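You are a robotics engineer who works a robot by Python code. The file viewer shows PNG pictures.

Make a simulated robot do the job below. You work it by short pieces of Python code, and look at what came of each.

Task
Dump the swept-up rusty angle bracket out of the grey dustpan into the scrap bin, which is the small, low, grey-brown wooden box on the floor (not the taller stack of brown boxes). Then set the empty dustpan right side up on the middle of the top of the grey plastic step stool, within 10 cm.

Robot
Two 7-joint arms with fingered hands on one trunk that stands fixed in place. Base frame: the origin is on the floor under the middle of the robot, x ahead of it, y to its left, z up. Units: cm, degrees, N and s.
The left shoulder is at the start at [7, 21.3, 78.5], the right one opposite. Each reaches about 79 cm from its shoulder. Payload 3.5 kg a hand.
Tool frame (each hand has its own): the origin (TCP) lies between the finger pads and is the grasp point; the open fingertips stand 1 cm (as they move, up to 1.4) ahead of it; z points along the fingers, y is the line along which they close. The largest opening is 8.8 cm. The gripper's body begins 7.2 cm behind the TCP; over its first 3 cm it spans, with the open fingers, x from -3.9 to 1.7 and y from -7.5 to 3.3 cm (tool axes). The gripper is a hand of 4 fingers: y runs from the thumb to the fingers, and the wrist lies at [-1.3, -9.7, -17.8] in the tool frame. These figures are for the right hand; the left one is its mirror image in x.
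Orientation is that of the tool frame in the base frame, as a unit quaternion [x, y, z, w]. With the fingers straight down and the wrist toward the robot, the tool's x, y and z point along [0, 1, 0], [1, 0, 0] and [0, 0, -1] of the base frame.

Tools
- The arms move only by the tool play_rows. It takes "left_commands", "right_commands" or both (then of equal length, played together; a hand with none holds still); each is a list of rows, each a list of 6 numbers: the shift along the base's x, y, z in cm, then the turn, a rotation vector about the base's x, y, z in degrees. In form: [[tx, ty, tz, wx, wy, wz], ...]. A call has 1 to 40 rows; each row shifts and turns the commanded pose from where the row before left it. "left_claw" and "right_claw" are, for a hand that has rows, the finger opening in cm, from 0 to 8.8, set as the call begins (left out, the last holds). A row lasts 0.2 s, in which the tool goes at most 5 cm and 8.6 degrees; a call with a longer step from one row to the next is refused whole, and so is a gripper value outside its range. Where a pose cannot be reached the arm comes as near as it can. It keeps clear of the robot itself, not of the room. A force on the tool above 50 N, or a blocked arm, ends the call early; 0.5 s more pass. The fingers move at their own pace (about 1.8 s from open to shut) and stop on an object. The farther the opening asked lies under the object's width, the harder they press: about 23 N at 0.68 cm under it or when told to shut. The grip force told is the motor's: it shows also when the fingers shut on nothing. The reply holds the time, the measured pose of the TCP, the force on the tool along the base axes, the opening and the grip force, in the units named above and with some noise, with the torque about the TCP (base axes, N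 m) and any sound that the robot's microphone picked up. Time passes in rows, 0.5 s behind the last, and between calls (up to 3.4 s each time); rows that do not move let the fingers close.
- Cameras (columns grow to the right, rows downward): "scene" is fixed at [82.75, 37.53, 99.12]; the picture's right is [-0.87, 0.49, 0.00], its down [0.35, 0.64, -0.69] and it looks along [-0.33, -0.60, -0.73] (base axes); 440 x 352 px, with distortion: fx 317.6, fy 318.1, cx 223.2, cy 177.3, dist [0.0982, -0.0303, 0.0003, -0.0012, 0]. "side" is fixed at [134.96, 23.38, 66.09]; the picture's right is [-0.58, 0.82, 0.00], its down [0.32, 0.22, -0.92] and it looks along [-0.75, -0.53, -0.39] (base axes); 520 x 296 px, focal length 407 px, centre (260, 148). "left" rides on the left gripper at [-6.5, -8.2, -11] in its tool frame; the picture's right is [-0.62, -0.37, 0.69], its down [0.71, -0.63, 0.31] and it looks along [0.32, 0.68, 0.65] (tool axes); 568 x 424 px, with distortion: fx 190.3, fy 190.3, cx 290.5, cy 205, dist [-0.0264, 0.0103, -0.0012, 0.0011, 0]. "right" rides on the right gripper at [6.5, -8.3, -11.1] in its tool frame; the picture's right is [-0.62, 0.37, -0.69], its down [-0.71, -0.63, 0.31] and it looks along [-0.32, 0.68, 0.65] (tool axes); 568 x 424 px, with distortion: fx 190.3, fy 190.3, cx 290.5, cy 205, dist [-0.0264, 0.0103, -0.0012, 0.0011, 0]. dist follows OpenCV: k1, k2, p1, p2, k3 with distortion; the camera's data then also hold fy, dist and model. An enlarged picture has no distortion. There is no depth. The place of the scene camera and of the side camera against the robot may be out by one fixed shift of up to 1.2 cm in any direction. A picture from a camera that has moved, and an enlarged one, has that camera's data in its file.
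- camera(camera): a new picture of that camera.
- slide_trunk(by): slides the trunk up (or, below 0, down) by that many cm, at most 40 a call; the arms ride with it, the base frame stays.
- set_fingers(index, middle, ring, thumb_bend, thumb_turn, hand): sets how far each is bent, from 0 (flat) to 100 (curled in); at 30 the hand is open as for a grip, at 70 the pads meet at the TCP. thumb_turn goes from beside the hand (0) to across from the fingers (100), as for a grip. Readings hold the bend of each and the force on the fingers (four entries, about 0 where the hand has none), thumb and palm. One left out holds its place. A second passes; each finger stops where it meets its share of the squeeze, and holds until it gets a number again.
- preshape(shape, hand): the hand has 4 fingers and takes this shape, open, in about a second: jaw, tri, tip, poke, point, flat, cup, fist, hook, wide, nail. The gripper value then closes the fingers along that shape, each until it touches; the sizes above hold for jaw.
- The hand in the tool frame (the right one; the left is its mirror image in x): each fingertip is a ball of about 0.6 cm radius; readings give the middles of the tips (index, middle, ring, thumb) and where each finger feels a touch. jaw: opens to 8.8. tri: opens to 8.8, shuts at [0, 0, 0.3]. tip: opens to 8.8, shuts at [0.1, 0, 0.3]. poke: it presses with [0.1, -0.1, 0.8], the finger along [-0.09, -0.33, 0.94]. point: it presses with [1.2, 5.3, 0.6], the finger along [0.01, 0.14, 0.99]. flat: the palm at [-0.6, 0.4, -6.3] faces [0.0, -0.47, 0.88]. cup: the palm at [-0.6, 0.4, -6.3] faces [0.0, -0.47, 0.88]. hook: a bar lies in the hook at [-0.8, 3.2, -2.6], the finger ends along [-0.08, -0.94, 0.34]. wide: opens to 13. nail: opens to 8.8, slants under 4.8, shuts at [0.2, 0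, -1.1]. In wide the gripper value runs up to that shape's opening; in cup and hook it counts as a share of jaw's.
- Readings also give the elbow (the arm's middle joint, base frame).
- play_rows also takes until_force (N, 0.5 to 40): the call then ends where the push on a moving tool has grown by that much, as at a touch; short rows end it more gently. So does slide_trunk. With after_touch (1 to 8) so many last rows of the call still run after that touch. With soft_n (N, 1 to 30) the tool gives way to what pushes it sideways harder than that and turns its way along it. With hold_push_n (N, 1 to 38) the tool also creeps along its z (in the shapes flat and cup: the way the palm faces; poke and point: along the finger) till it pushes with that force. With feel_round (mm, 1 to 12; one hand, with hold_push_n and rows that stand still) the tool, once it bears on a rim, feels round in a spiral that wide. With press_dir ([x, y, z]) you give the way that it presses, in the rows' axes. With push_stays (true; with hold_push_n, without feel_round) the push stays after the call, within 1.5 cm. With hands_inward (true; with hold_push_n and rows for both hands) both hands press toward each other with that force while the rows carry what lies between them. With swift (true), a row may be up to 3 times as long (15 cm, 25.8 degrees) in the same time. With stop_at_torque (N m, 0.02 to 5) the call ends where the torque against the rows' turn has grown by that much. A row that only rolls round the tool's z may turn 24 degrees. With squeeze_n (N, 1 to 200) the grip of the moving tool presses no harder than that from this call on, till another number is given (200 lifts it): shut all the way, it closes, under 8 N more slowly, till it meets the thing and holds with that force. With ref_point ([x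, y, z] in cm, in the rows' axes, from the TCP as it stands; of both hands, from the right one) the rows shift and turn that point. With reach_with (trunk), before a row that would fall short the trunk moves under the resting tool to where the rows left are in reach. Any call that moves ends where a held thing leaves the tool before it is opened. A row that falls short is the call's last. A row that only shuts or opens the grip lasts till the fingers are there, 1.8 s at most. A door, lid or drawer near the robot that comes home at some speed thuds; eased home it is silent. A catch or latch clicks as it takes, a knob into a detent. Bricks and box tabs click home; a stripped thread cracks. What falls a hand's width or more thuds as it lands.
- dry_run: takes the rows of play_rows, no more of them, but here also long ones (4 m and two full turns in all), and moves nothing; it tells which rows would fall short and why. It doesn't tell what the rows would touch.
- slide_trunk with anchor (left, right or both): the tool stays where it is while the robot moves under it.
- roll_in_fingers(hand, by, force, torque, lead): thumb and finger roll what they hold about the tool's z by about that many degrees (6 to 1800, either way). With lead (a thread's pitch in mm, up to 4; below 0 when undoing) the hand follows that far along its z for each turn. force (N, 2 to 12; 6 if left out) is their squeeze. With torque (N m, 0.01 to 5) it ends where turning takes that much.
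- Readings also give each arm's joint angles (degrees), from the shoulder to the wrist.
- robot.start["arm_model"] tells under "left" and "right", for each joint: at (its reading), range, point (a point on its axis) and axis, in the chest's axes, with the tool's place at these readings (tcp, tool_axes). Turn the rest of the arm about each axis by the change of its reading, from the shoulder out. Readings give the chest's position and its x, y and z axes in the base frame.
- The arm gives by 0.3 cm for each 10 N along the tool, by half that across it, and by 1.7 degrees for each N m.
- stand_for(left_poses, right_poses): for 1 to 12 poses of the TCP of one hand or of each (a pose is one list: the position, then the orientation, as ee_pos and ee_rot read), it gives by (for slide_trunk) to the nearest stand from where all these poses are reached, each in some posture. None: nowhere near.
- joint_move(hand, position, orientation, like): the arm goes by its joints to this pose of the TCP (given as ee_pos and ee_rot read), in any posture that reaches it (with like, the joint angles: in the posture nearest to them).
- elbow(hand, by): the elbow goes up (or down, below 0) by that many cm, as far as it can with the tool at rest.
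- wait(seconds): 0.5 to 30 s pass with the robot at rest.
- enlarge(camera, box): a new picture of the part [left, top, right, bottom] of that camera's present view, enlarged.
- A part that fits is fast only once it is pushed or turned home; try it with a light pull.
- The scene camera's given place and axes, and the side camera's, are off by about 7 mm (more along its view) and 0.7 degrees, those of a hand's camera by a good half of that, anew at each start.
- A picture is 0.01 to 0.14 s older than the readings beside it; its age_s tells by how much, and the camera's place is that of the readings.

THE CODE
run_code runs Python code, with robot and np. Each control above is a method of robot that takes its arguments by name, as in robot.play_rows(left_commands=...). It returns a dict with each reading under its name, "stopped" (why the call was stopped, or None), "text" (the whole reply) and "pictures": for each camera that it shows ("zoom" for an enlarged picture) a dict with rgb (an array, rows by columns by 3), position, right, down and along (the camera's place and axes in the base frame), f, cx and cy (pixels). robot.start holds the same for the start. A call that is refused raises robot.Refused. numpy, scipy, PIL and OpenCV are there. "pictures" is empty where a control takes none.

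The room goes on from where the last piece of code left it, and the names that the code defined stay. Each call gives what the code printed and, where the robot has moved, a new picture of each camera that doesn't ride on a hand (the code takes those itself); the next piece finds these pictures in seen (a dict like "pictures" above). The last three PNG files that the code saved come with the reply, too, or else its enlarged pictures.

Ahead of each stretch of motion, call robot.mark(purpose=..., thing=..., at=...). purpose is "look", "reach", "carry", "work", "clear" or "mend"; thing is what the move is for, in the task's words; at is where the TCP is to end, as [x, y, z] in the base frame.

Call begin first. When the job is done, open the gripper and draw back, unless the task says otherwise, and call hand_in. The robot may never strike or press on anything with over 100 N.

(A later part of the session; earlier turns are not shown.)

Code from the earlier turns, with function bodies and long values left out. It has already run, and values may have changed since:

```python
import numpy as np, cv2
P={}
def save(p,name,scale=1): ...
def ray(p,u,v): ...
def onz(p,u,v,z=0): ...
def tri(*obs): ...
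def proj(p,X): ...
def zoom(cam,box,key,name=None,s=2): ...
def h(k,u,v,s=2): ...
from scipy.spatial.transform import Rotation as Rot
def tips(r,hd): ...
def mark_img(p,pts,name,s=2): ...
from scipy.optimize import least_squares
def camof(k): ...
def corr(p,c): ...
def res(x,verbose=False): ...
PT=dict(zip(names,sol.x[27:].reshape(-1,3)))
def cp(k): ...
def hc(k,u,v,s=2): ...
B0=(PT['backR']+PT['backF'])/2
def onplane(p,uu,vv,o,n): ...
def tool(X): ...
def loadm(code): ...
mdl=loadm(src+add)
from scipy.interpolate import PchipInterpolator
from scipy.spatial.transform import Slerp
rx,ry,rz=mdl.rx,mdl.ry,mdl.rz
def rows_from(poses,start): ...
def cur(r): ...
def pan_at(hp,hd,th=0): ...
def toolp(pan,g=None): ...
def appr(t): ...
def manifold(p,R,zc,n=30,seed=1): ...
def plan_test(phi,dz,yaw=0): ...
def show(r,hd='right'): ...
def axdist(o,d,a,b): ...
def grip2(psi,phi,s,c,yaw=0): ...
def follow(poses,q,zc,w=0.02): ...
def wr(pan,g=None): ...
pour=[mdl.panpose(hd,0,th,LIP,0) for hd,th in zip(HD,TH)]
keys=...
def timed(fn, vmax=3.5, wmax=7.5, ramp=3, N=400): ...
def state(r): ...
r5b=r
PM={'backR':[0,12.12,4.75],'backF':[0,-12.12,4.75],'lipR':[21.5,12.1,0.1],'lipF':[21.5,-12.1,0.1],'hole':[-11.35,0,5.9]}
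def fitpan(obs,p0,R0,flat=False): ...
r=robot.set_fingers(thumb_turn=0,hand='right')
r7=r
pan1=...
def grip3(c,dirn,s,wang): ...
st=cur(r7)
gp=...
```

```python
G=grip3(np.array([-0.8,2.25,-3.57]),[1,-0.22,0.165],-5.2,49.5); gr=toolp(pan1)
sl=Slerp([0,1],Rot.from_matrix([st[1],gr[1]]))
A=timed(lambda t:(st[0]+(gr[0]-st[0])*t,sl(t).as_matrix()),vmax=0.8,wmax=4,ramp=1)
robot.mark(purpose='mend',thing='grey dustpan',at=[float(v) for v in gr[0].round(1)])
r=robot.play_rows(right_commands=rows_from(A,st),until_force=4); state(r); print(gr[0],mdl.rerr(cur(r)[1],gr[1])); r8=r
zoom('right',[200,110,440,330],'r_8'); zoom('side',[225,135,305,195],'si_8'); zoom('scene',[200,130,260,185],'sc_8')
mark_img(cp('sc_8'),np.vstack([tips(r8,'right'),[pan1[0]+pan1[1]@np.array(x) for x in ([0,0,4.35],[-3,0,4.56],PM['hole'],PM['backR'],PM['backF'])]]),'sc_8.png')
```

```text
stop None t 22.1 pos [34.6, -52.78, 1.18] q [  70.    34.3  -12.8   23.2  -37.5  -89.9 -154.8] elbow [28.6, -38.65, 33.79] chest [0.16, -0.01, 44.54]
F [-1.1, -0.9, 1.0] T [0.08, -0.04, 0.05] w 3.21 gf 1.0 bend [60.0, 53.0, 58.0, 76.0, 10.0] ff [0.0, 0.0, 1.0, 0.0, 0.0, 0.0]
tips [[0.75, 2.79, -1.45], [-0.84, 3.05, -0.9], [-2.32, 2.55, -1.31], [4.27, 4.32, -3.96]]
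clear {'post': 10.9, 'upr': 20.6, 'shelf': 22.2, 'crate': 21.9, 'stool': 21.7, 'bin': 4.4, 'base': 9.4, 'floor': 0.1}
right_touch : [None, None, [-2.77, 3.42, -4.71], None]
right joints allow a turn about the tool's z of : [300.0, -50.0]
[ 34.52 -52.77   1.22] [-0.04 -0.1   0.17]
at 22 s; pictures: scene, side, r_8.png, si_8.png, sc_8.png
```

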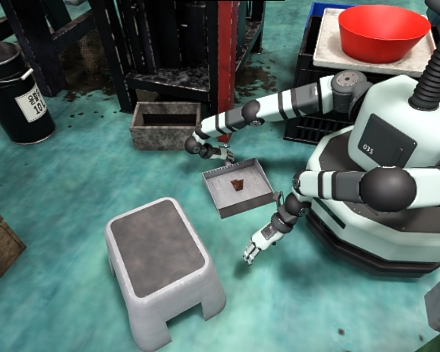

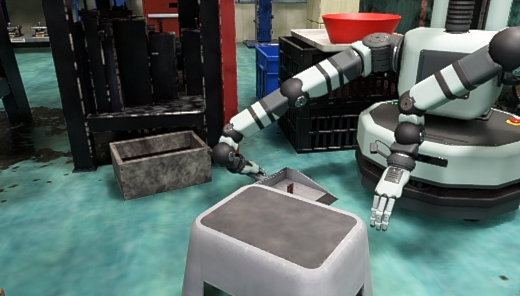

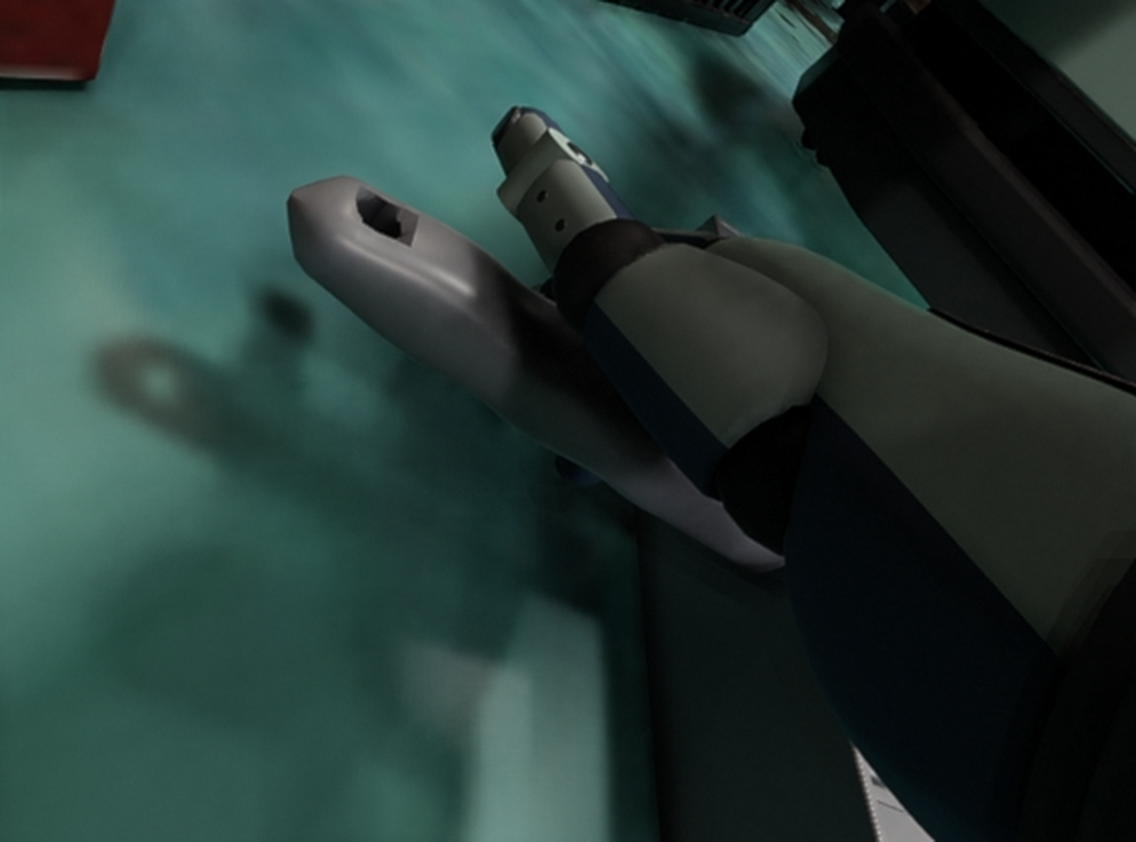

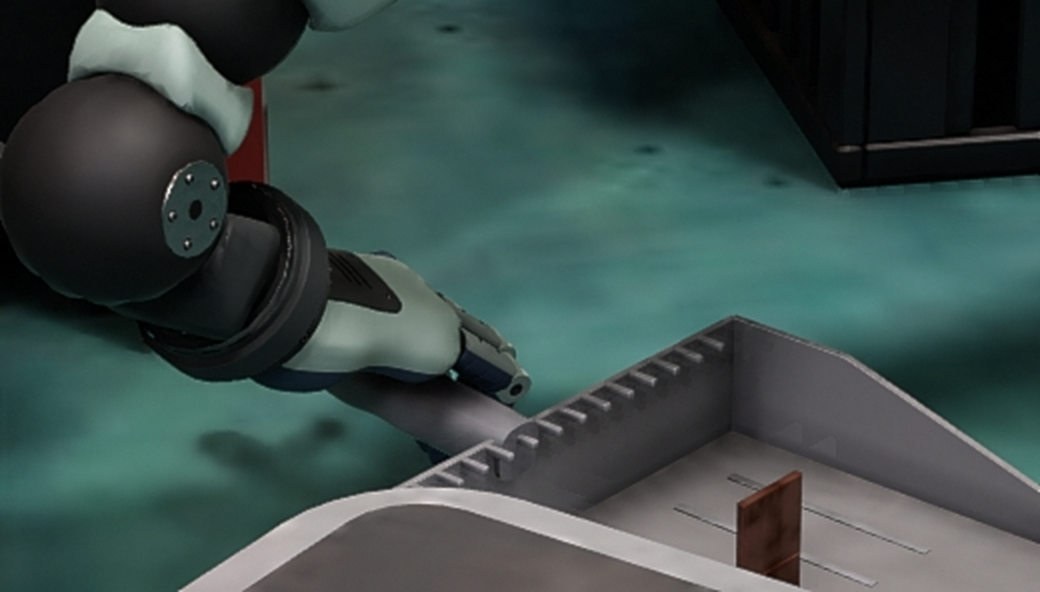

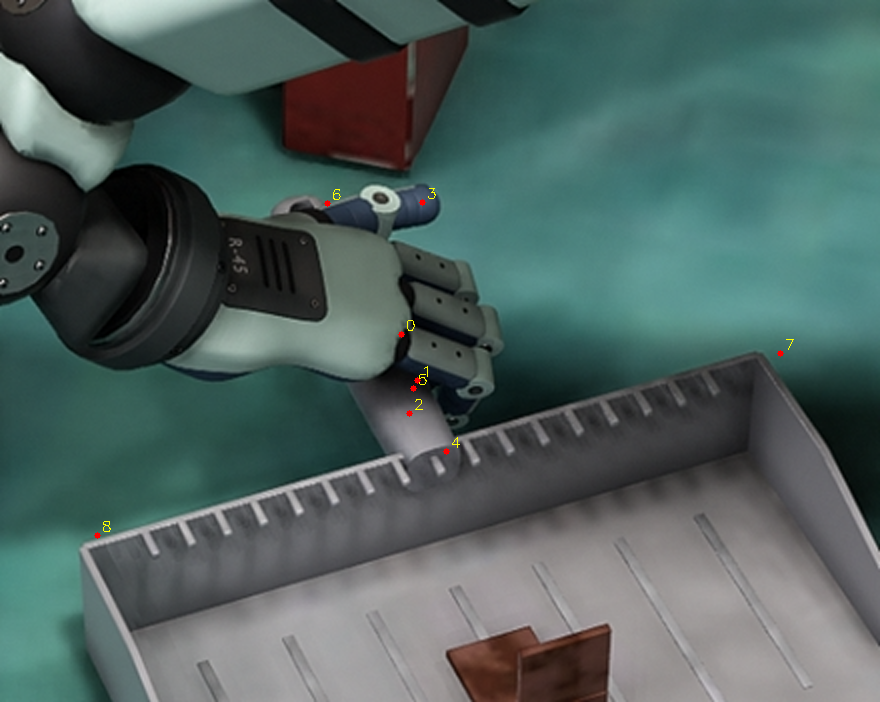

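```python
pan2=fitpan([('backF','sc_8',80,548),('backR','sc_8',760,352),('backR','si_8',735,316),('hole','sc_8',297,207)],*pan1,flat=True)
st=cur(r8)
for s_ in (-2,-3.6,-5.2,-6.8,-9.7): print(s_,(st[1].T@(pan2[0]+pan2[1]@[s_,0,4.35-0.07*s_]-st[0])).round(2))
```

```text
pan [ 34.85 -45.48   0.  ] yaw,pitch,roll [83.19  0.    0.  ] res [0.03 0.09 0.05 0.15]
-2 [-4.    2.29 -4.24]
-3.6 [-2.46  1.91 -3.99]
-5.2 [-0.92  1.53 -3.74]
-6.8 [ 0.62  1.15 -3.49]
-9.7 [ 3.41  0.47 -3.04]
at 22 s; pictures: none, as the robot has not moved
```

```python
G=grip3(np.array([-0.92,1.73,-3.74]),[1,-0.135,0.16],-5.2,48.5); gr=toolp(pan2)
print(gr[0]-st[0],mdl.rerr(gr[1],st[1]))
sl=Slerp([0,1],Rot.from_matrix([st[1],gr[1]]))
A=[(st[0]+(gr[0]-st[0])*t,sl(t).as_matrix()) for t in (0.5,1)]
dr=robot.dry_run(right_commands=rows_from(A,st)); print(dr['text'])
if 'every row' in dr['text']:
    r=robot.play_rows(right_commands=rows_from(A,st)); state(r)
    r=robot.play_rows(right_commands=[[0]*6]*7,right_claw=0); state(r); r9=r
    zoom('right',[200,110,440,330],'r_9'); zoom('side',[225,135,355,215],'si_9'); zoom('scene',[190,125,295,222],'sc_9')
```

```text
[ 0.38  0.06 -0.07] [1.02 0.39 5.96]
every row is in reach
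right fingertips at the last pose, as now bent (base frame): [[32.5, -52.4, 3.0], [32.4, -51.0, 2.2], [33.3, -49.6, 2.2], [30.7, -54.9, 6.6]]
stop None t 22.8 pos [34.98, -52.81, 1.2] q [  69.9   33.   -16.4   22.8  -41.9  -88.4 -155.1] elbow [28.88, -37.81, 33.26] chest [0.17, -0.01, 44.54]
F [-1.3, -0.6, 0.7] T [-0.02, -0.05, 0.05] w 3.21 gf 0.4 bend [60.0, 53.0, 58.0, 76.0, 10.0] ff [0.0, 0.0, 1.0, 0.1, 0.0, 0.0]
tips [[0.75, 2.79, -1.45], [-0.84, 3.05, -0.9], [-2.4, 2.7, -1.28], [4.27, 4.32, -3.96]]
clear {'post': 10.5, 'upr': 20.3, 'shelf': 23.5, 'crate': 22.0, 'stool': 20.7, 'bin': 5.5, 'base': 9.4, 'floor': 0.0}
right_touch : [None, None, [-2.72, 3.42, -4.72], None]
right joints allow a turn about the tool's z of : [310.0, -40.0]
stop None t 25.5 pos [34.95, -52.62, 1.16] q [  69.7   32.9  -16.5   22.7  -41.6  -88.4 -155. ] elbow [28.88, -37.65, 33.32] chest [0.18, -0.02, 44.54]
F [-1.2, -0.5, -1.0] T [-0.14, 0.04, -0.02] w 1.88 gf 16.3 bend [81.0, 85.0, 79.0, 72.0, 13.0] ff [3.2, 4.5, 0.0, 0.1, 5.1, 0.0]
tips [[0.59, 0.88, -2.65], [-0.8, 0.16, -3.0], [-2.26, 0.58, -2.73], [4.19, 4.12, -3.5]]
clear {'post': 10.5, 'upr': 20.2, 'shelf': 23.4, 'crate': 22.0, 'stool': 20.7, 'bin': 5.5, 'base': 9.3, 'floor': -0.1}
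right_mean force : [-0.19, 0.06, -0.04]
right_touch : [[0.61, 0.81, -3.15], [-0.86, 0.32, -3.44], None, [2.54, 0.83, -4.97]]
right joints allow a turn about the tool's z of : [310.0, -40.0]
at 25 s; pictures: scene, side, r_9.png, si_9.png, sc_9.png
```

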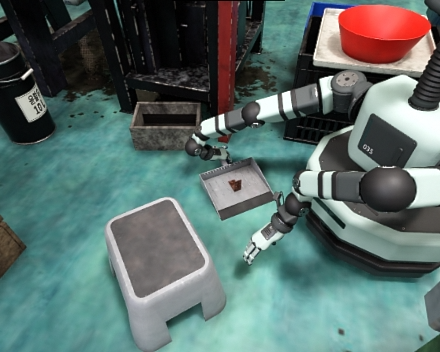

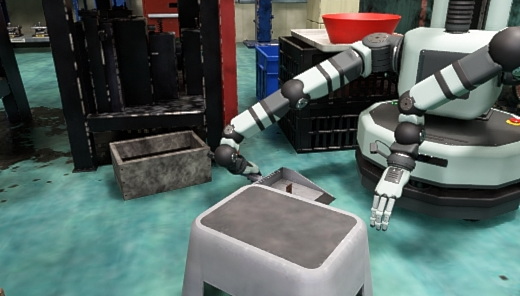

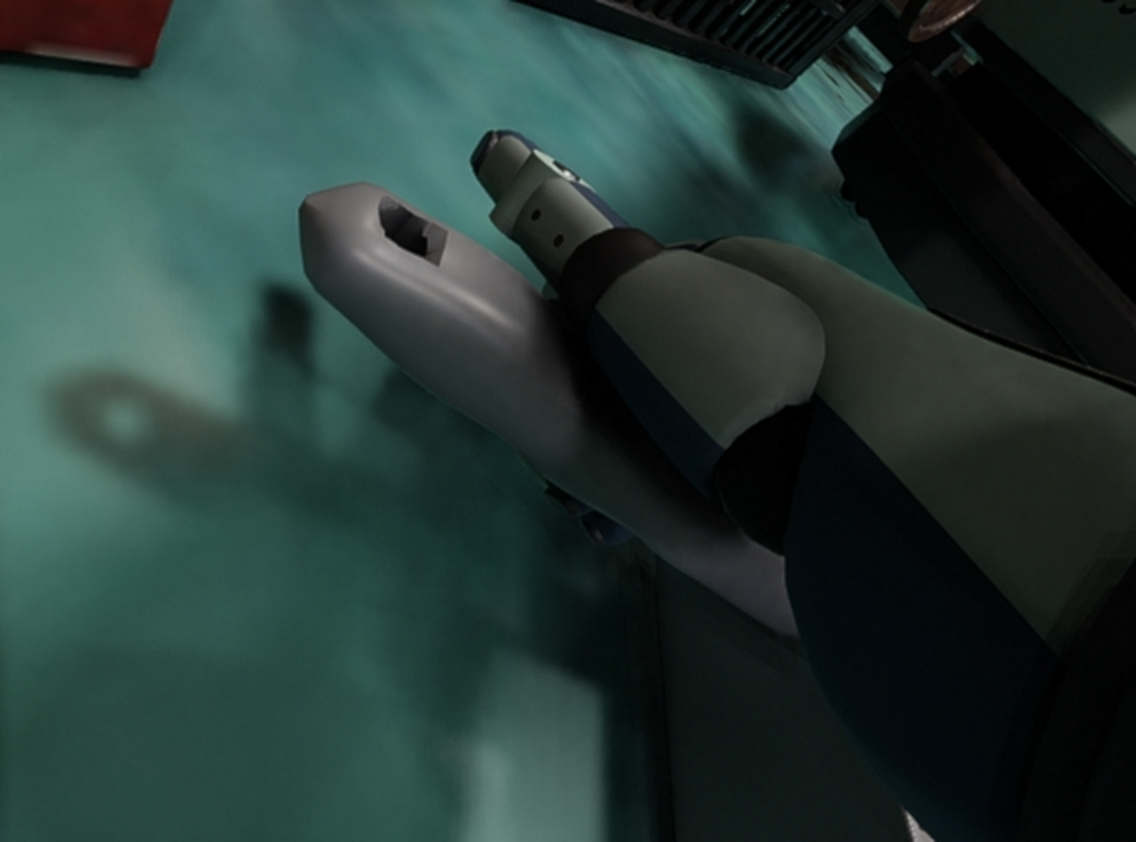

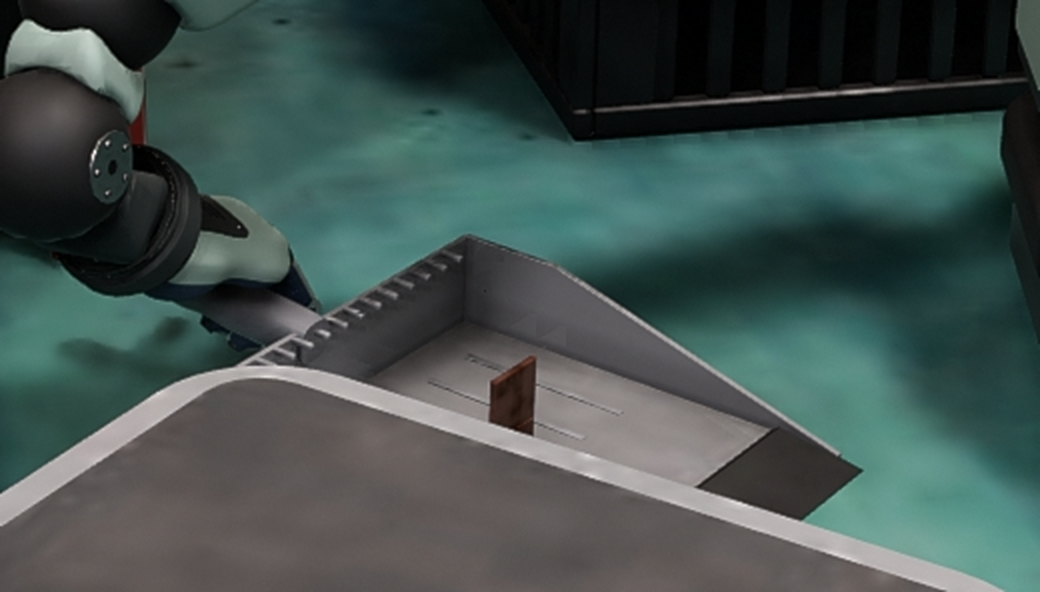

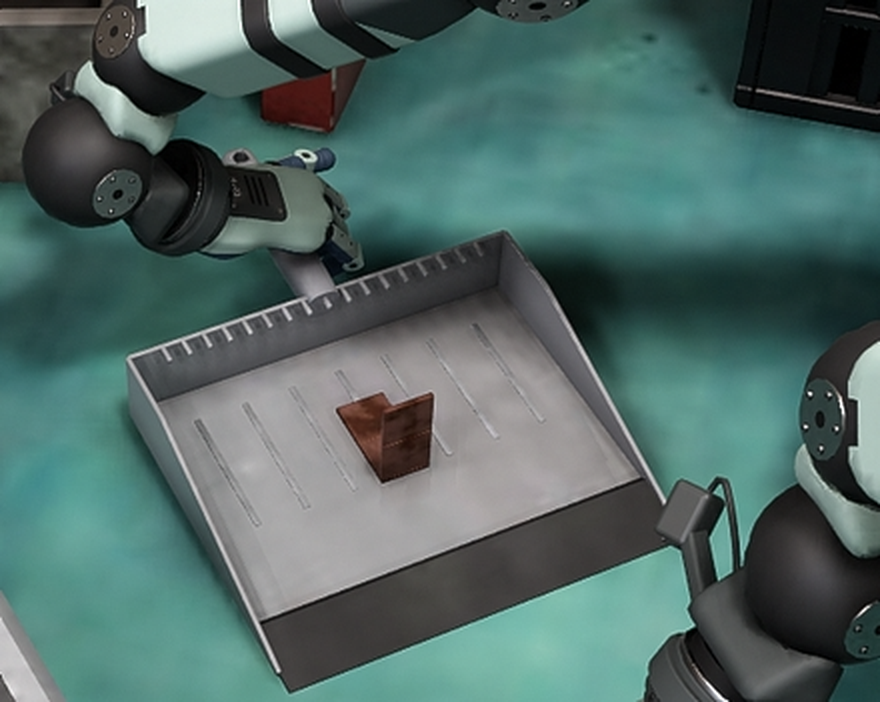

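```python
pan3=fitpan([('backF','sc_9',127,357),('backR','sc_9',505,231),('backR','si_9',468,235),('hole','sc_9',239,158),('lipF','sc_9',288,692),('lipR','si_9',863,470)],*pan2)
st=cur(r9)
for s_ in (-2,-3.6,-5.2,-6.8,-9.7): print(s_,(st[1].T@(pan3[0]+pan3[1]@[s_,0,4.35-0.07*s_]-st[0])).round(2))
robot.mark(purpose='carry',thing='grey dustpan with the rusty angle bracket',at=[52,-62,20])
rows=[[0,0.1,0.4,0,0,0],[0,0.15,0.7,0,0,0]]+[[0,0.25,0.9,0,0,0]]*4+[[0,0.1,0.5,0,0,0]]
r=robot.play_rows(right_commands=rows); state(r); r10=r
zoom('right',[200,110,440,330],'r_10'); zoom('side',[225,125,355,205],'si_10'); zoom('scene',[190,120,295,217],'sc_10')
```

```text
pan [ 36.35 -45.56   0.49] yaw,pitch,roll [86.44  1.01 -0.21] res [0.02 0.04 0.03 0.07 0.01 0.03]
-2 [-4.18  0.67 -5.  ]
-3.6 [-2.62  0.37 -4.79]
-5.2 [-1.06  0.06 -4.58]
-6.8 [ 0.5  -0.25 -4.37]
-9.7 [ 3.32 -0.81 -3.98]
stop None t 28.2 pos [34.99, -51.47, 6.34] q [  82.2   30.8  -29.3   35.3  -65.6  -83.7 -136.5] elbow [30.82, -37.66, 38.19] chest [0.26, -0.09, 44.12]
F [0.0, 0.5, -2.6] T [-0.29, 0.05, 0.04] w 1.01 gf 22.6 bend [87.0, 91.0, 87.0, 72.0, 12.0] ff [3.9, 10.0, 7.1, 0.1, 11.2, 0.0]
tips [[0.57, 0.14, -3.29], [-0.91, -0.74, -3.55], [-2.34, -0.22, -3.63], [4.19, 4.12, -3.5]]
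clear {'post': 11.9, 'upr': 21.6, 'shelf': 24.5, 'crate': 22.5, 'stool': 19.6, 'bin': 8.3, 'base': 11.5, 'floor': 5.0}
right_touch : [[0.5, -0.24, -3.44], [-0.78, -0.42, -3.82], [-2.26, 0.0, -4.01], [2.03, -0.37, -5.66]]
right joints allow a turn about the tool's z of : [360.0, -20.0]
at 28 s; pictures: scene, side, r_10.png, si_10.png, sc_10.png
```

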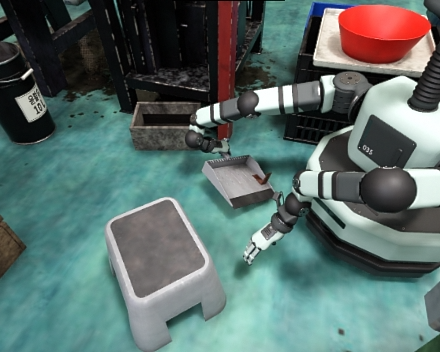

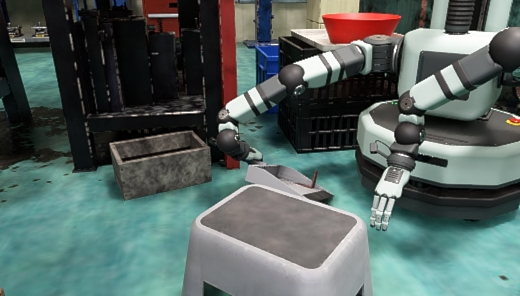

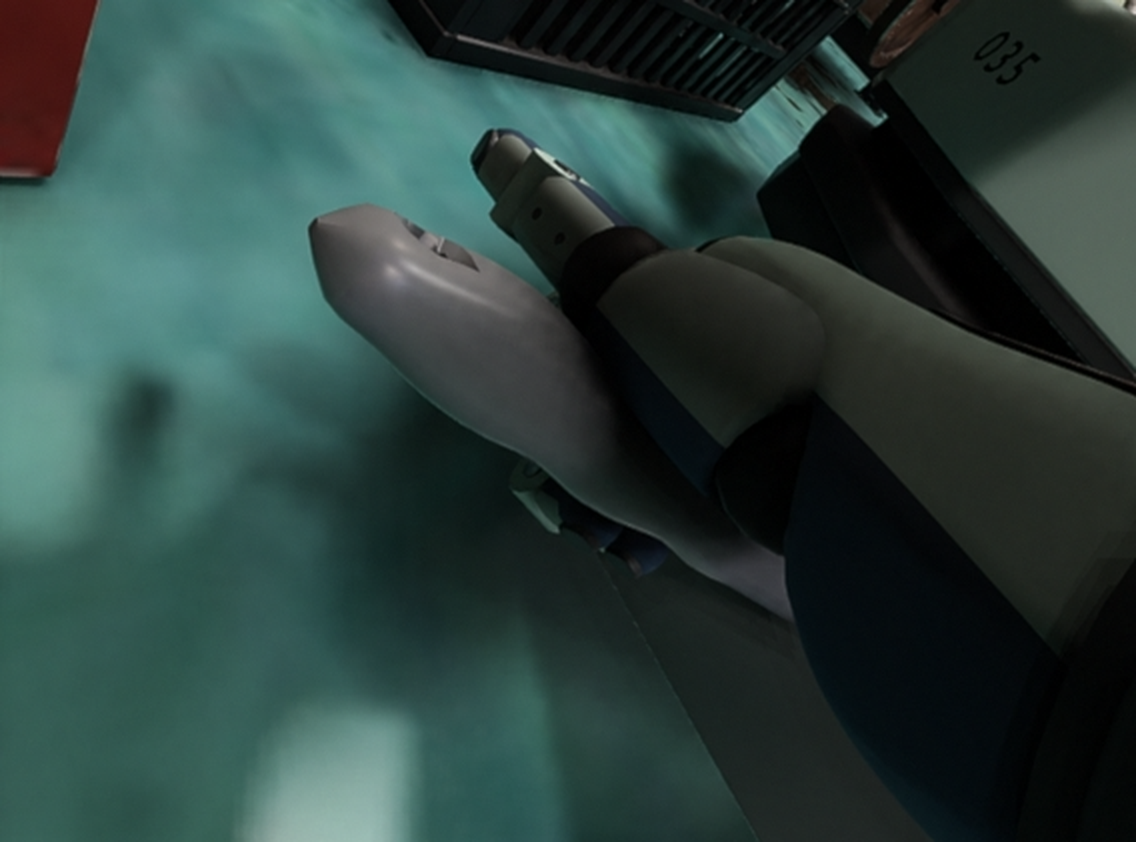

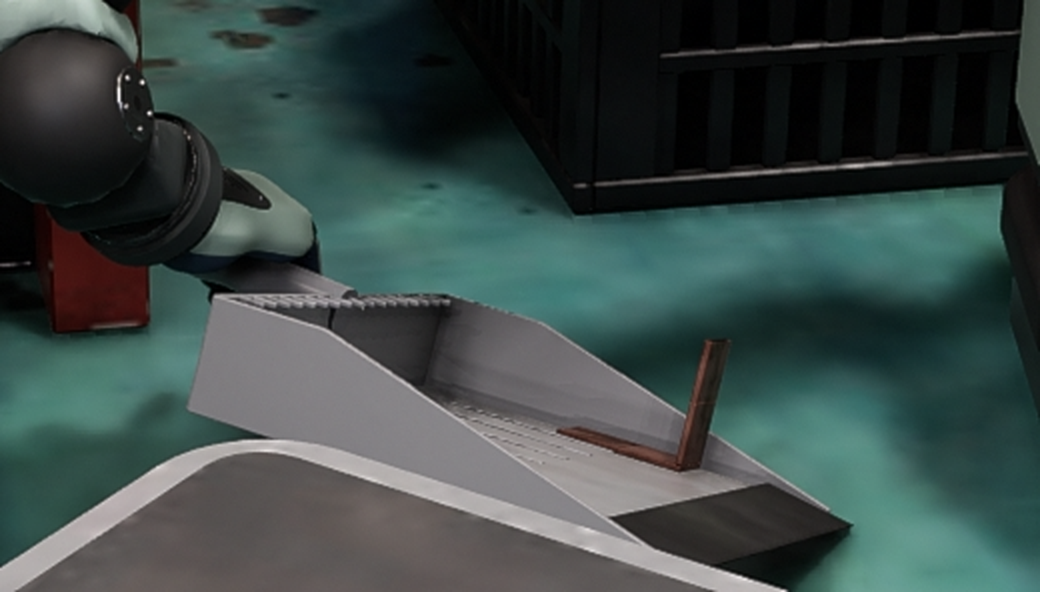

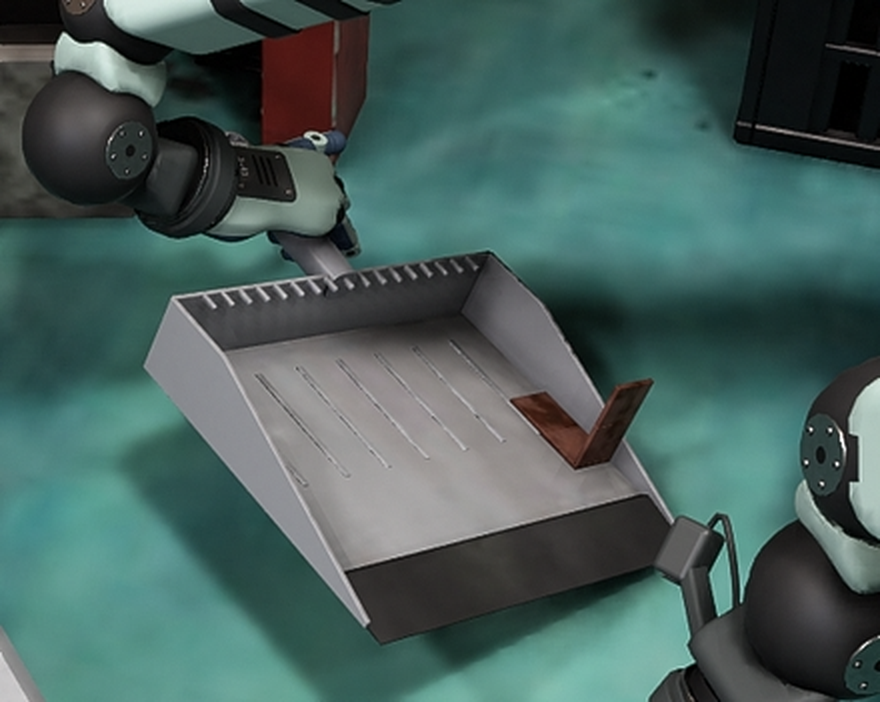

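```python
PM['botF']=[0,-12.12,0]
pan4=fitpan([('backF','sc_10',172,297),('backR','sc_10',490,251),('lipF','sc_10',381,643),('botF','sc_10',146,368),('backF','si_10',214,295),('backR','si_10',451,294),('lipR','si_10',852,525),('botF','si_10',189,409)],*pan3)
st=cur(r10)
for s_ in (-2,-3.6,-5.2,-6.8,-9.7): print(s_,(st[1].T@(pan4[0]+pan4[1]@[s_,0,4.35-0.07*s_]-st[0])).round(2))
print('corners',[(pan4[0]+pan4[1]@np.array(c)).round(1) for c in ([0,12.1,0],[21.5,12.1,0],[21.5,-12.1,0],[0,-12.1,0])])
G=(pan4[1].T@(st[0]-pan4[0]),pan4[1].T@st[1]); print(G, 'wrist in pan',G[0]+G[1]@[-1.3,-9.7,-17.8],'cam in pan',G[0]+G[1]@[6.5,-8.9,-11.8],'pan up in tool',G[1].T@[0,0,1])
for nme,obs in (('top',[('sc_10',618,385),('si_10',708,342)]),('top2',[('sc_10',652,380),('si_10',730,341)]),('heel',[('sc_10',578,467),('si_10',682,470)]),('tail',[('sc_10',511,400),('si_10',558,431)])):
    X,e=tri(*[hc(*o) for o in obs]); print(nme,(pan4[1].T@(X-pan4[0])).round(1),e)
```

```text
pan [ 37.58 -44.26   6.16] yaw,pitch,roll [ 95.97   4.09 -22.39] res [0.04 0.08 0.04 0.13 0.1  0.19 0.12 0.05]
-2 [-4.32  0.94 -5.2 ]
-3.6 [-2.8   0.44 -5.12]
-5.2 [-1.28 -0.06 -5.04]
-6.8 [ 0.25 -0.56 -4.97]
-9.7 [ 3.01 -1.46 -4.83]
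corners [array([ 26.5, -45.7,   1.6]), array([ 24.3, -24.4,   0. ]), array([ 46.4, -21.4,   9.2]), array([ 48.7, -42.8,  10.8])]
(array([-6.9 ,  3.2 ,  0.98]), array([[-0.93,  0.35, -0.11],
       [ 0.23,  0.79,  0.57],
       [ 0.28,  0.5 , -0.82]])) wrist in pan [ -7.18 -14.86  10.27] cam in pan [-14.8   -9.03   7.96] pan up in tool [ 0.28  0.5  -0.82]
top [13.7  9.2  6.4] [0.03, 0.03]
top2 [13.9 11.9  6.4] [0.03, 0.03]
heel [14.1  9.2  0.6] [0.02, 0.02]
tail [8.1 9.  0.6] [0.02, 0.02]
at 28 s; pictures: none, as the robot has not moved
```

```python
mdl.CH[:]=r10['chest position']; ZC=r10['chest position'][2]
mdl.BOX['left']=mdl.box([36,5],[56,5],16,8,60)
def eul(hd,th,ro): return rz(hd)@ry(th)@rx(ro)
SH=np.array([7,-21.2,44.3])
def info(pan,g=None):
    p,R=toolp(pan,g); W=p+R@[-1.3,-9.7,-17.8]; seg=SH+np.linspace(0,1,30)[:,None]*(W-SH)
    X=p+mdl.HS[:7,:3]@R.T; hand={k:round(float((mdl.sd(X,b)-mdl.HS[:7,3]).min()),1) for k,b in mdl.BOX.items()}
    pc={k:round(float(v.min()),1) for k,v in mdl.panclear(*pan).items()}; pc['floor']=round(float((pan[0]+mdl.PANP@pan[1].T)[:,2].min()),1)
    return 'W',W.round(0).tolist(),round(float(np.linalg.norm(W-SH)),1),'line',round(float(mdl.sd(seg,mdl.BOX['post']).min()),1),'hand',{k:v for k,v in hand.items() if v<9},'pan',{k:v for k,v in pc.items() if v<9}
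K1=[pan4,(np.array([37,-43.2,8.2]),eul(90,0,-15)),(np.array([36.3,-41.8,11]),eul(80,-4,-7)),(np.array([36.5,-40,14.5]),eul(66,-6,-3))]
K2=[(np.array([39,-37.5,20]),eul(40,-6,-3)),(np.array([43,-37,26]),eul(10,-6,-3)),(np.array([47,-39,27]),eul(-25,-6,-3)),(np.array([51,-44,25]),eul(-60,-6,-3)),(np.array([54,-49,22]),eul(-95,-6,-3)),(np.array([56,-54,19]),eul(-120,-4,-3))]
EX=np.r_[mdl.BC+5*mdl.BL-2.5*mdl.BS,15.0]; print(EX)
def pp(hd,th,ro,E,ye=10.3):
    R=eul(hd,th,ro); return E-R@np.array([21.5,ye,0]),R
K3=[pp(hd,th,ro,EX) for hd,th,ro in ((-131,5,-3),(-134,20,-4),(-137,35,-5),(-141,50,-5),(-147,62,-5),(-155,75,-5))]
poses=[toolp(k) for k in K1[1:]+K2+K3]
fo=follow(poses,np.array(r10['right_joint angles']),ZC)
for k,o in zip(K1[1:]+K2+K3,fo): print(k[0].round(0),*info(k),o[0].round(0),round(o[1],1),o[2]['post'])
print(robot.dry_run(right_commands=rows_from(poses,cur(r10)))['text'])
```

```text
[ 53.29 -80.61  15.  ]
[ 37. -43.   8.] W [49.0, -50.0, 22.0] 55.6 line 22.9 hand {'bin': 7.6} pan {'base': 4.8, 'floor': 5.1} [  84.   35.  -15.   37.  -51. -100. -144.] 0.0 13.0
[ 36. -42.  11.] W [48.0, -52.0, 22.0] 55.9 line 21.6 hand {'bin': 7.1} pan {'left': 8.8, 'base': 5.2} [  87.   39.   -6.   42.  -39. -111. -146.] 0.0 12.0
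[ 36. -40.  14.] W [46.0, -53.0, 25.0] 54.4 line 19.8 hand {} pan {'stool': 6.3, 'left': 4.8} [  97.   45.   -1.   54.  -32. -112. -140.] 0.0 9.5
[ 39. -38.  20.] W [42.0, -54.0, 30.0] 49.7 line 17.1 hand {'post': 8.4} pan {'stool': 2.6, 'left': 3.5} [ 122.   58.   -3.   76.  -22. -100. -124.] 0.0 8.2
[ 43 -37  26] W [37.0, -53.0, 36.0] 44.3 line 15.0 hand {} pan {'stool': 5.3} [ 159.   68.  -19.   94.  -16.  -78. -101.] 0.0 6.3
[ 47 -39  27] W [33.0, -48.0, 37.0] 38.6 line 15.8 hand {} pan {'stool': 6.3} [170.  62. -35. 109. -32. -38. -81.] 0.0 8.1
[ 51 -44  25] W [34.0, -44.0, 35.0] 36.8 line 20.3 hand {} pan {'stool': 7.9} [165.  67. -25. 114. -23.   2. -73.] 0.0 11.2
[ 54 -49  22] W [40.0, -39.0, 32.0] 40.0 line 27.0 hand {} pan {} [170. 110.   0. 111.   5.  34. -92.] 3.6 12.8
[ 56 -54  19] W [48.0, -40.0, 30.0] 47.1 line 29.4 hand {'stool': 7.3} pan {'post': 5.5, 'bin': 7.2} [170. 114.  -0. 103.  -3.  38. -89.] 9.0 11.6
[ 60. -58.  17.] W [53.0, -44.0, 29.0] 53.3 line 28.6 hand {} pan {'post': 6.9, 'bin': 2.2} [170. 110.  -0.  97.  -1.  35. -72.] 13.1 9.1
[ 60. -59.  23.] W [52.0, -47.0, 36.0] 52.3 line 26.0 hand {} pan {'post': 7.4, 'bin': 2.2} [170.  96.   1.  95.   8.  33. -41.] 11.3 7.0
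[ 59. -61.  28.] W [49.0, -52.0, 42.0] 51.8 line 22.0 hand {} pan {'post': 7.9, 'bin': 2.2} [125.  58.  30.  67.  24.  21.  11.] 0.0 10.9
[ 57. -64.  32.] W [45.0, -56.0, 45.0] 51.7 line 17.4 hand {} pan {'post': 8.8, 'bin': 2.2} [134.  68.  33.  68.  23.  18.  12.] 0.0 7.0
[ 55. -67.  34.] W [42.0, -59.0, 46.0] 51.7 line 14.0 hand {} pan {'bin': 2.2} [138.  75.  35.  68.  22.  19.  15.] 0.0 4.5
[ 53. -69.  36.] W [39.0, -61.0, 46.0] 50.8 line 10.6 hand {'post': 6.8} pan {'bin': 2.3} [144.  85.  39.  72.  20.  25.  17.] 0.0 1.6
every row is in reach
right fingertips at the last pose, as now bent (base frame): [[52.4, -71.8, 43.7], [52.1, -70.7, 42.5], [51.9, -70.7, 41.1], [52.2, -76.4, 46.4]]
at 28 s; pictures: scene, side
```

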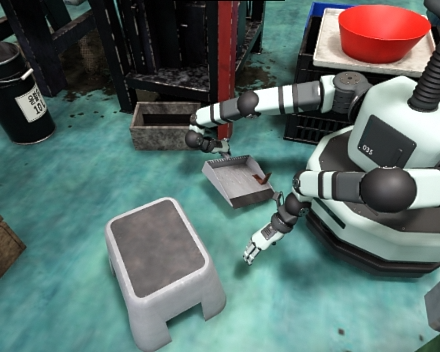

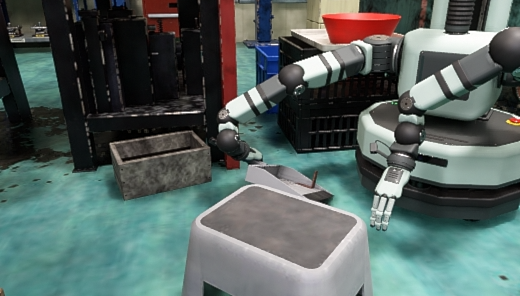

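```python
def panpath(K,tt=None):
    # smooth path through pan poses given as (origin, heading, pitch, roll)
    A=np.array([np.r_[k[0],k[1],k[2],k[3]] for k in K],float)
    if tt is None:
        d=np.maximum(np.linalg.norm(np.diff(A[:,:3],axis=0),axis=1)/3,np.linalg.norm(np.diff(A[:,3:],axis=0),axis=1)/6); tt=np.r_[0,np.cumsum(d)]/d.sum()
    f=PchipInterpolator(tt,A)
    return lambda t:(f(t)[:3],eul(*f(t)[3:]))
def key(pan): return (pan[0],*Rot.from_matrix(pan[1]).as_euler('ZYX',degrees=True))
pf=panpath([key(pan4),([37,-43.6,8.2],91,0,-15),([36.4,-42.8,10.7],83,-4,-7),([36.3,-42.2,13],75,-6,-3)])
st=cur(r10); A=timed(lambda t:toolp(pf(t)),vmax=1.5,wmax=3,ramp=2)
dr=robot.dry_run(right_commands=rows_from(A,st)); print(len(A),dr['text'],info(pf(1)))
if 'every row' in dr['text']:
    robot.mark(purpose='carry',thing='grey dustpan with the rusty angle bracket',at=[float(v) for v in A[-1][0].round(1)])
    r=robot.play_rows(right_commands=rows_from(A,st)); state(r); r11=r
    zoom('side',[225,115,355,195],'si_11'); zoom('scene',[185,120,290,217],'sc_11')
    def panfrom(r): 
        p,R=cur(r); Rp=R@G[1].T; return p-Rp@G[0],Rp
    def overlay(k,pan):
        pts=[pan[0]+pan[1]@np.array(PM[n_]) for n_ in ('backF','backR','lipF','lipR','botF')]; mark_img(cp(k),pts,k+'.png')
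    overlay('si_11',panfrom(r)); overlay('sc_11',panfrom(r))
```

```text
13 every row is in reach
right fingertips at the last pose, as now bent (base frame): [[32.7, -48.8, 16.1], [34.1, -47.9, 15.7], [34.5, -46.5, 15.6], [28.3, -50.0, 18.8]] ('W', [48.0, -54.0, 23.0], 56.5, 'line', 20.4, 'hand', {'bin': 6.8}, 'pan', {'base': 6.8})
stop None t 31.3 pos [31.44, -48.02, 13.06] q [  89.3   40.9   -3.9   42.6  -31.1 -115.7 -150.9] elbow [29.1, -40.73, 40.95] chest [0.26, -0.1, 44.12]
F [0.1, 0.7, -3.8] T [-0.47, 0.2, -0.04] w 0.62 gf 22.5 bend [89.0, 93.0, 90.0, 72.0, 12.0] ff [5.7, 12.5, 8.1, 0.0, 20.2, 0.0]
tips [[0.57, 0.07, -3.59], [-0.86, -0.8, -3.79], [-2.22, -0.58, -3.74], [4.19, 4.12, -3.5]]
clear {'post': 10.7, 'upr': 19.1, 'shelf': 20.7, 'crate': 21.7, 'stool': 23.4, 'bin': 7.1, 'left': 20.8, 'base': 12.4, 'floor': 10.0}
right_touch : [[0.61, -0.41, -3.74], [-0.84, -0.79, -3.98], [-2.2, -0.53, -4.07], [1.55, -0.79, -6.33]]
right joints allow a turn about the tool's z of : [360.0, -50.0]
at 31 s; pictures: scene, side, si_11.png, sc_11.png
```

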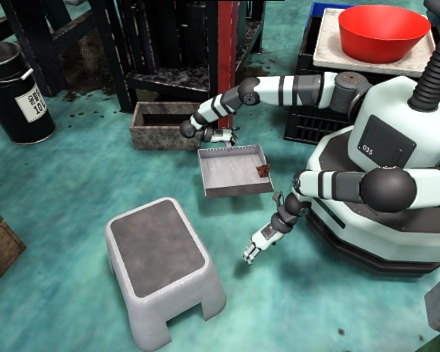

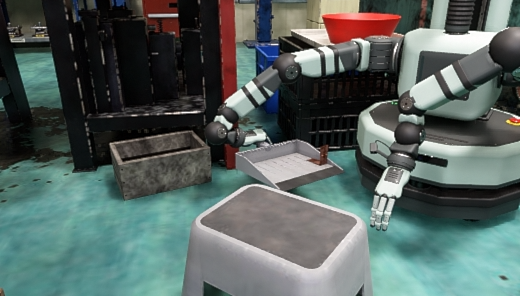

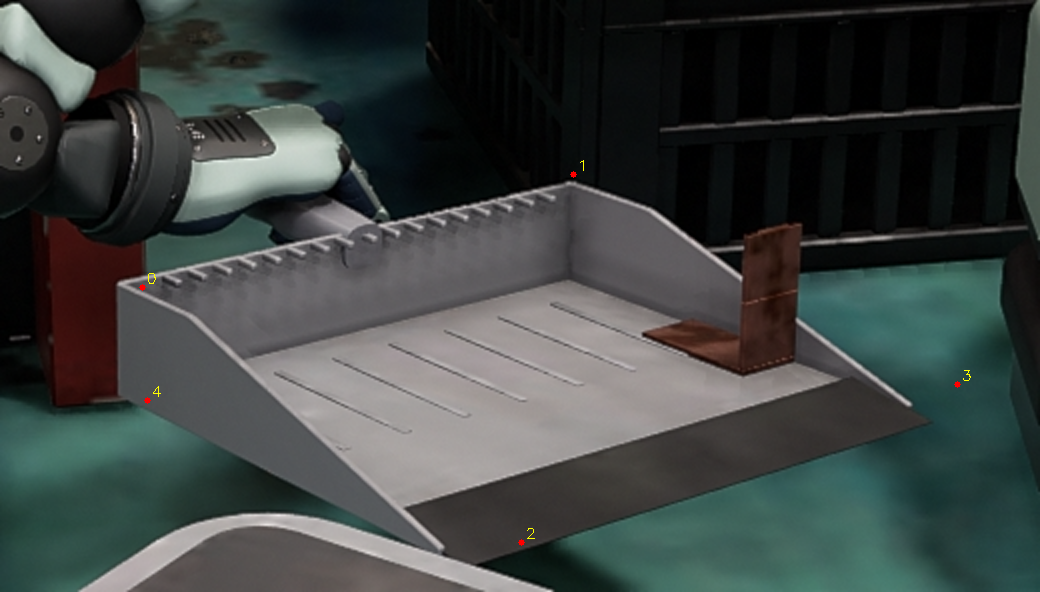

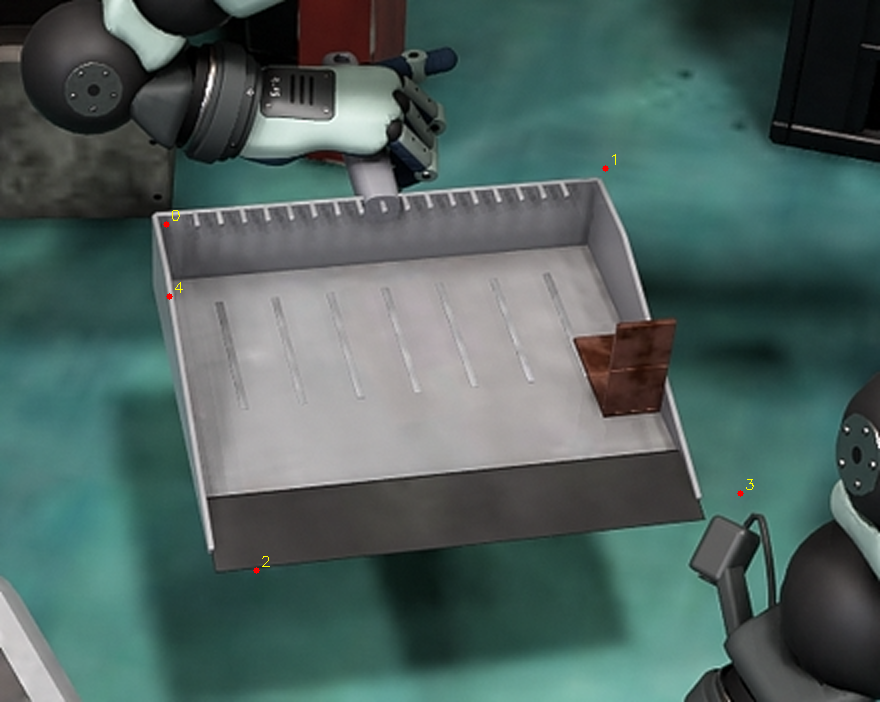

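```python
pan5=fitpan([('backF','sc_11',153,214),('backR','sc_11',601,179),('lipF','sc_11',216,572),('lipR','sc_11',704,519),('backF','si_11',118,284),('backR','si_11',573,182),('lipR','si_11',932,422),('botF','si_11',119,394)],*panfrom(r11))
st=cur(r11); G=(pan5[1].T@(st[0]-pan5[0]),pan5[1].T@st[1]); WP=G[0]+G[1]@[-1.3,-9.7,-17.8]; print('wrist in pan',WP,'cam',G[0]+G[1]@[6.5,-8.9,-11.8])
def kw(W,hd,th,ro): return (np.array(W,float)-eul(hd,th,ro)@WP,hd,th,ro)
def kp(hd,th,ro,E,ye=10.3): return (E-eul(hd,th,ro)@np.array([21.5,ye,0]),hd,th,ro)
EX=np.r_[mdl.BC+4.5*mdl.BL-2.5*mdl.BS,15.5]
KC=[key(pan5),kw([45,-56,27.5],56,-5,-3),kw([43,-56,33],38,-6,-3),kw([43,-54,37.5],10,-6,-3),kw([44,-52,38],-25,-6,-3),kw([45,-49,35],-60,-6,-3),kw([48.5,-46,32],-95,-6,-3),kw([52,-44.5,29.5],-118,-4,-3),kp(-129,0,-3,EX+[0,0,1.5])]
pf=panpath(KC)
for t_ in np.linspace(0,1,17): print(round(key(pf(t_))[1]),*info(pf(t_)))
A=timed(lambda t:toolp(pf(t)),vmax=3,wmax=6,ramp=3); print(len(A))
print(robot.dry_run(right_commands=rows_from(A,st))['text'])
```

```text
pan [ 36.74 -42.67  12.83] yaw,pitch,roll [71.86 -3.49 -3.29] res [0.07 0.12 0.08 0.02 0.06 0.03 0.02 0.07]
wrist in pan [ -6.34 -14.83   9.93] cam [-14.18  -9.41   7.35]
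72 W [48.0, -54.0, 23.0] 56.5 line 20.5 hand {'bin': 6.9} pan {'stool': 7.6, 'left': 8.5, 'base': 8.4}
59 W [46.0, -56.0, 27.0] 54.8 line 18.1 hand {'post': 7.8} pan {'stool': 4.1, 'left': 6.6}
47 W [44.0, -56.0, 31.0] 52.6 line 16.7 hand {'post': 6.9} pan {'stool': 3.5, 'left': 6.2}
34 W [43.0, -56.0, 34.0] 50.9 line 16.4 hand {'post': 7.9} pan {'stool': 4.8, 'left': 6.8}
22 W [43.0, -55.0, 36.0] 49.9 line 16.9 hand {} pan {'stool': 6.0}
9 W [43.0, -54.0, 38.0] 49.1 line 17.7 hand {} pan {'stool': 6.6}
-4 W [43.0, -53.0, 38.0] 48.9 line 18.4 hand {} pan {'stool': 6.4}
-16 W [44.0, -53.0, 38.0] 48.9 line 19.0 hand {} pan {'stool': 5.9}
-29 W [44.0, -52.0, 38.0] 48.3 line 19.8 hand {} pan {'stool': 5.3}
-42 W [44.0, -51.0, 37.0] 48.1 line 20.6 hand {} pan {'stool': 6.7}
-54 W [45.0, -50.0, 36.0] 48.0 line 21.6 hand {} pan {}
-67 W [45.0, -48.0, 34.0] 48.0 line 22.6 hand {} pan {}
-79 W [46.0, -47.0, 33.0] 48.5 line 23.9 hand {} pan {}
-92 W [48.0, -46.0, 32.0] 49.6 line 25.3 hand {} pan {}
-105 W [50.0, -45.0, 31.0] 51.1 line 26.6 hand {} pan {}
-117 W [52.0, -45.0, 30.0] 52.7 line 27.7 hand {'stool': 8.6} pan {'bin': 7.6}
-129 W [51.0, -43.0, 28.0] 52.0 line 28.4 hand {'stool': 8.5} pan {'post': 6.1, 'bin': 4.2}
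37
every row is in reach
right fingertips at the last pose, as now bent (base frame): [[64.0, -52.8, 21.3], [62.3, -53.0, 20.8], [61.5, -54.1, 20.6], [68.6, -53.7, 24.1]]
at 31 s; pictures: scene, side
```

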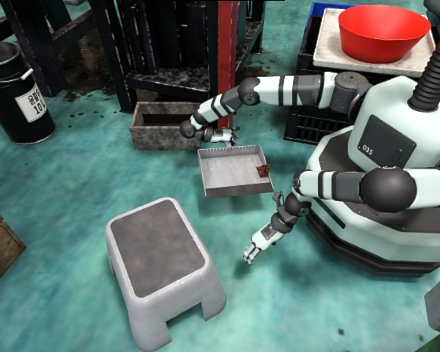

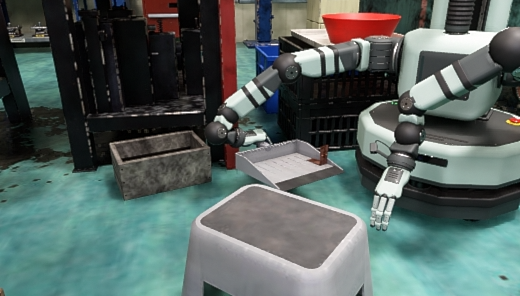

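```python
EX=np.r_[mdl.BC+5.2*mdl.BL-2.5*mdl.BS,15.5]
KC=[key(pan5),kw([45,-56,28],56,-6,-3),kw([43,-56,33.5],38,-7,-3),kw([43,-54,37.5],10,-7,-3),kw([44,-52,38],-25,-7,-3),kw([45,-49,35],-60,-7,-3),kw([48.5,-46,32],-95,-6,-3),kw([51.5,-44,29.5],-118,-4,-3),kp(-131,0,-3,EX+[0,0,1.5])]
pf=panpath(KC); A=timed(lambda t:toolp(pf(t)),vmax=3,wmax=6,ramp=3)
dr=robot.dry_run(right_commands=rows_from(A,st)); print(len(A),dr['text'],info(pf(1)))
if 'every row' in dr['text']:
    robot.mark(purpose='carry',thing='grey dustpan with the rusty angle bracket, to the scrap bin',at=[float(v) for v in A[-1][0].round(1)])
    r=robot.play_rows(right_commands=rows_from(A,st)); state(r); r12=r; print(A[-1][0])
    zoom('side',[95,85,275,205],'si_12'); zoom('scene',[110,65,230,165],'sc_12')
    overlay('si_12',panfrom(r)); overlay('sc_12',panfrom(r))
    rr=robot.camera(camera='right'); P['r_12']=rr['pictures']['right']; save(P['r_12'],'r_12.png',2)
```

```text
37 every row is in reach
right fingertips at the last pose, as now bent (base frame): [[65.6, -53.6, 21.3], [63.9, -53.7, 20.8], [63.0, -54.7, 20.6], [70.1, -54.6, 24.1]] ('W', [53.0, -44.0, 28.0], 53.8, 'line', 28.8, 'hand', {'stool': 8.8}, 'pan', {'post': 7.2, 'bin': 4.2})
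stop None t 39.5 pos [66.78, -54.77, 18.1] q [ 93.2  49.9  56.1  60.7  25.9  41.1 -23.7] elbow [27.9, -42.46, 43.08] chest [0.26, -0.1, 43.47]
F [0.6, -1.0, -2.8] T [0.33, -0.42, 0.02] w 0.47 gf 23.2 bend [90.0, 94.0, 92.0, 72.0, 12.0] ff [7.4, 11.4, 9.7, 0.1, 21.1, 0.0]
tips [[0.62, -0.13, -3.64], [-0.77, -1.09, -3.88], [-2.28, -0.94, -4.07], [4.25, 4.16, -3.57]]
clear {'post': 14.7, 'upr': 24.2, 'shelf': 36.3, 'crate': 21.2, 'stool': 8.9, 'bin': 18.4, 'left': 21.8, 'base': 12.4, 'floor': 15.3}
right_touch : [[0.71, -0.6, -3.78], [-0.76, -0.81, -4.18], [-2.24, -0.85, -4.31], [1.56, -0.91, -6.32]]
right joints allow a turn about the tool's z of : [50.0, -90.0]
[ 66.75 -54.88  18.19]
at 40 s; pictures: scene, side, si_12.png, sc_12.png, r_12.png
```

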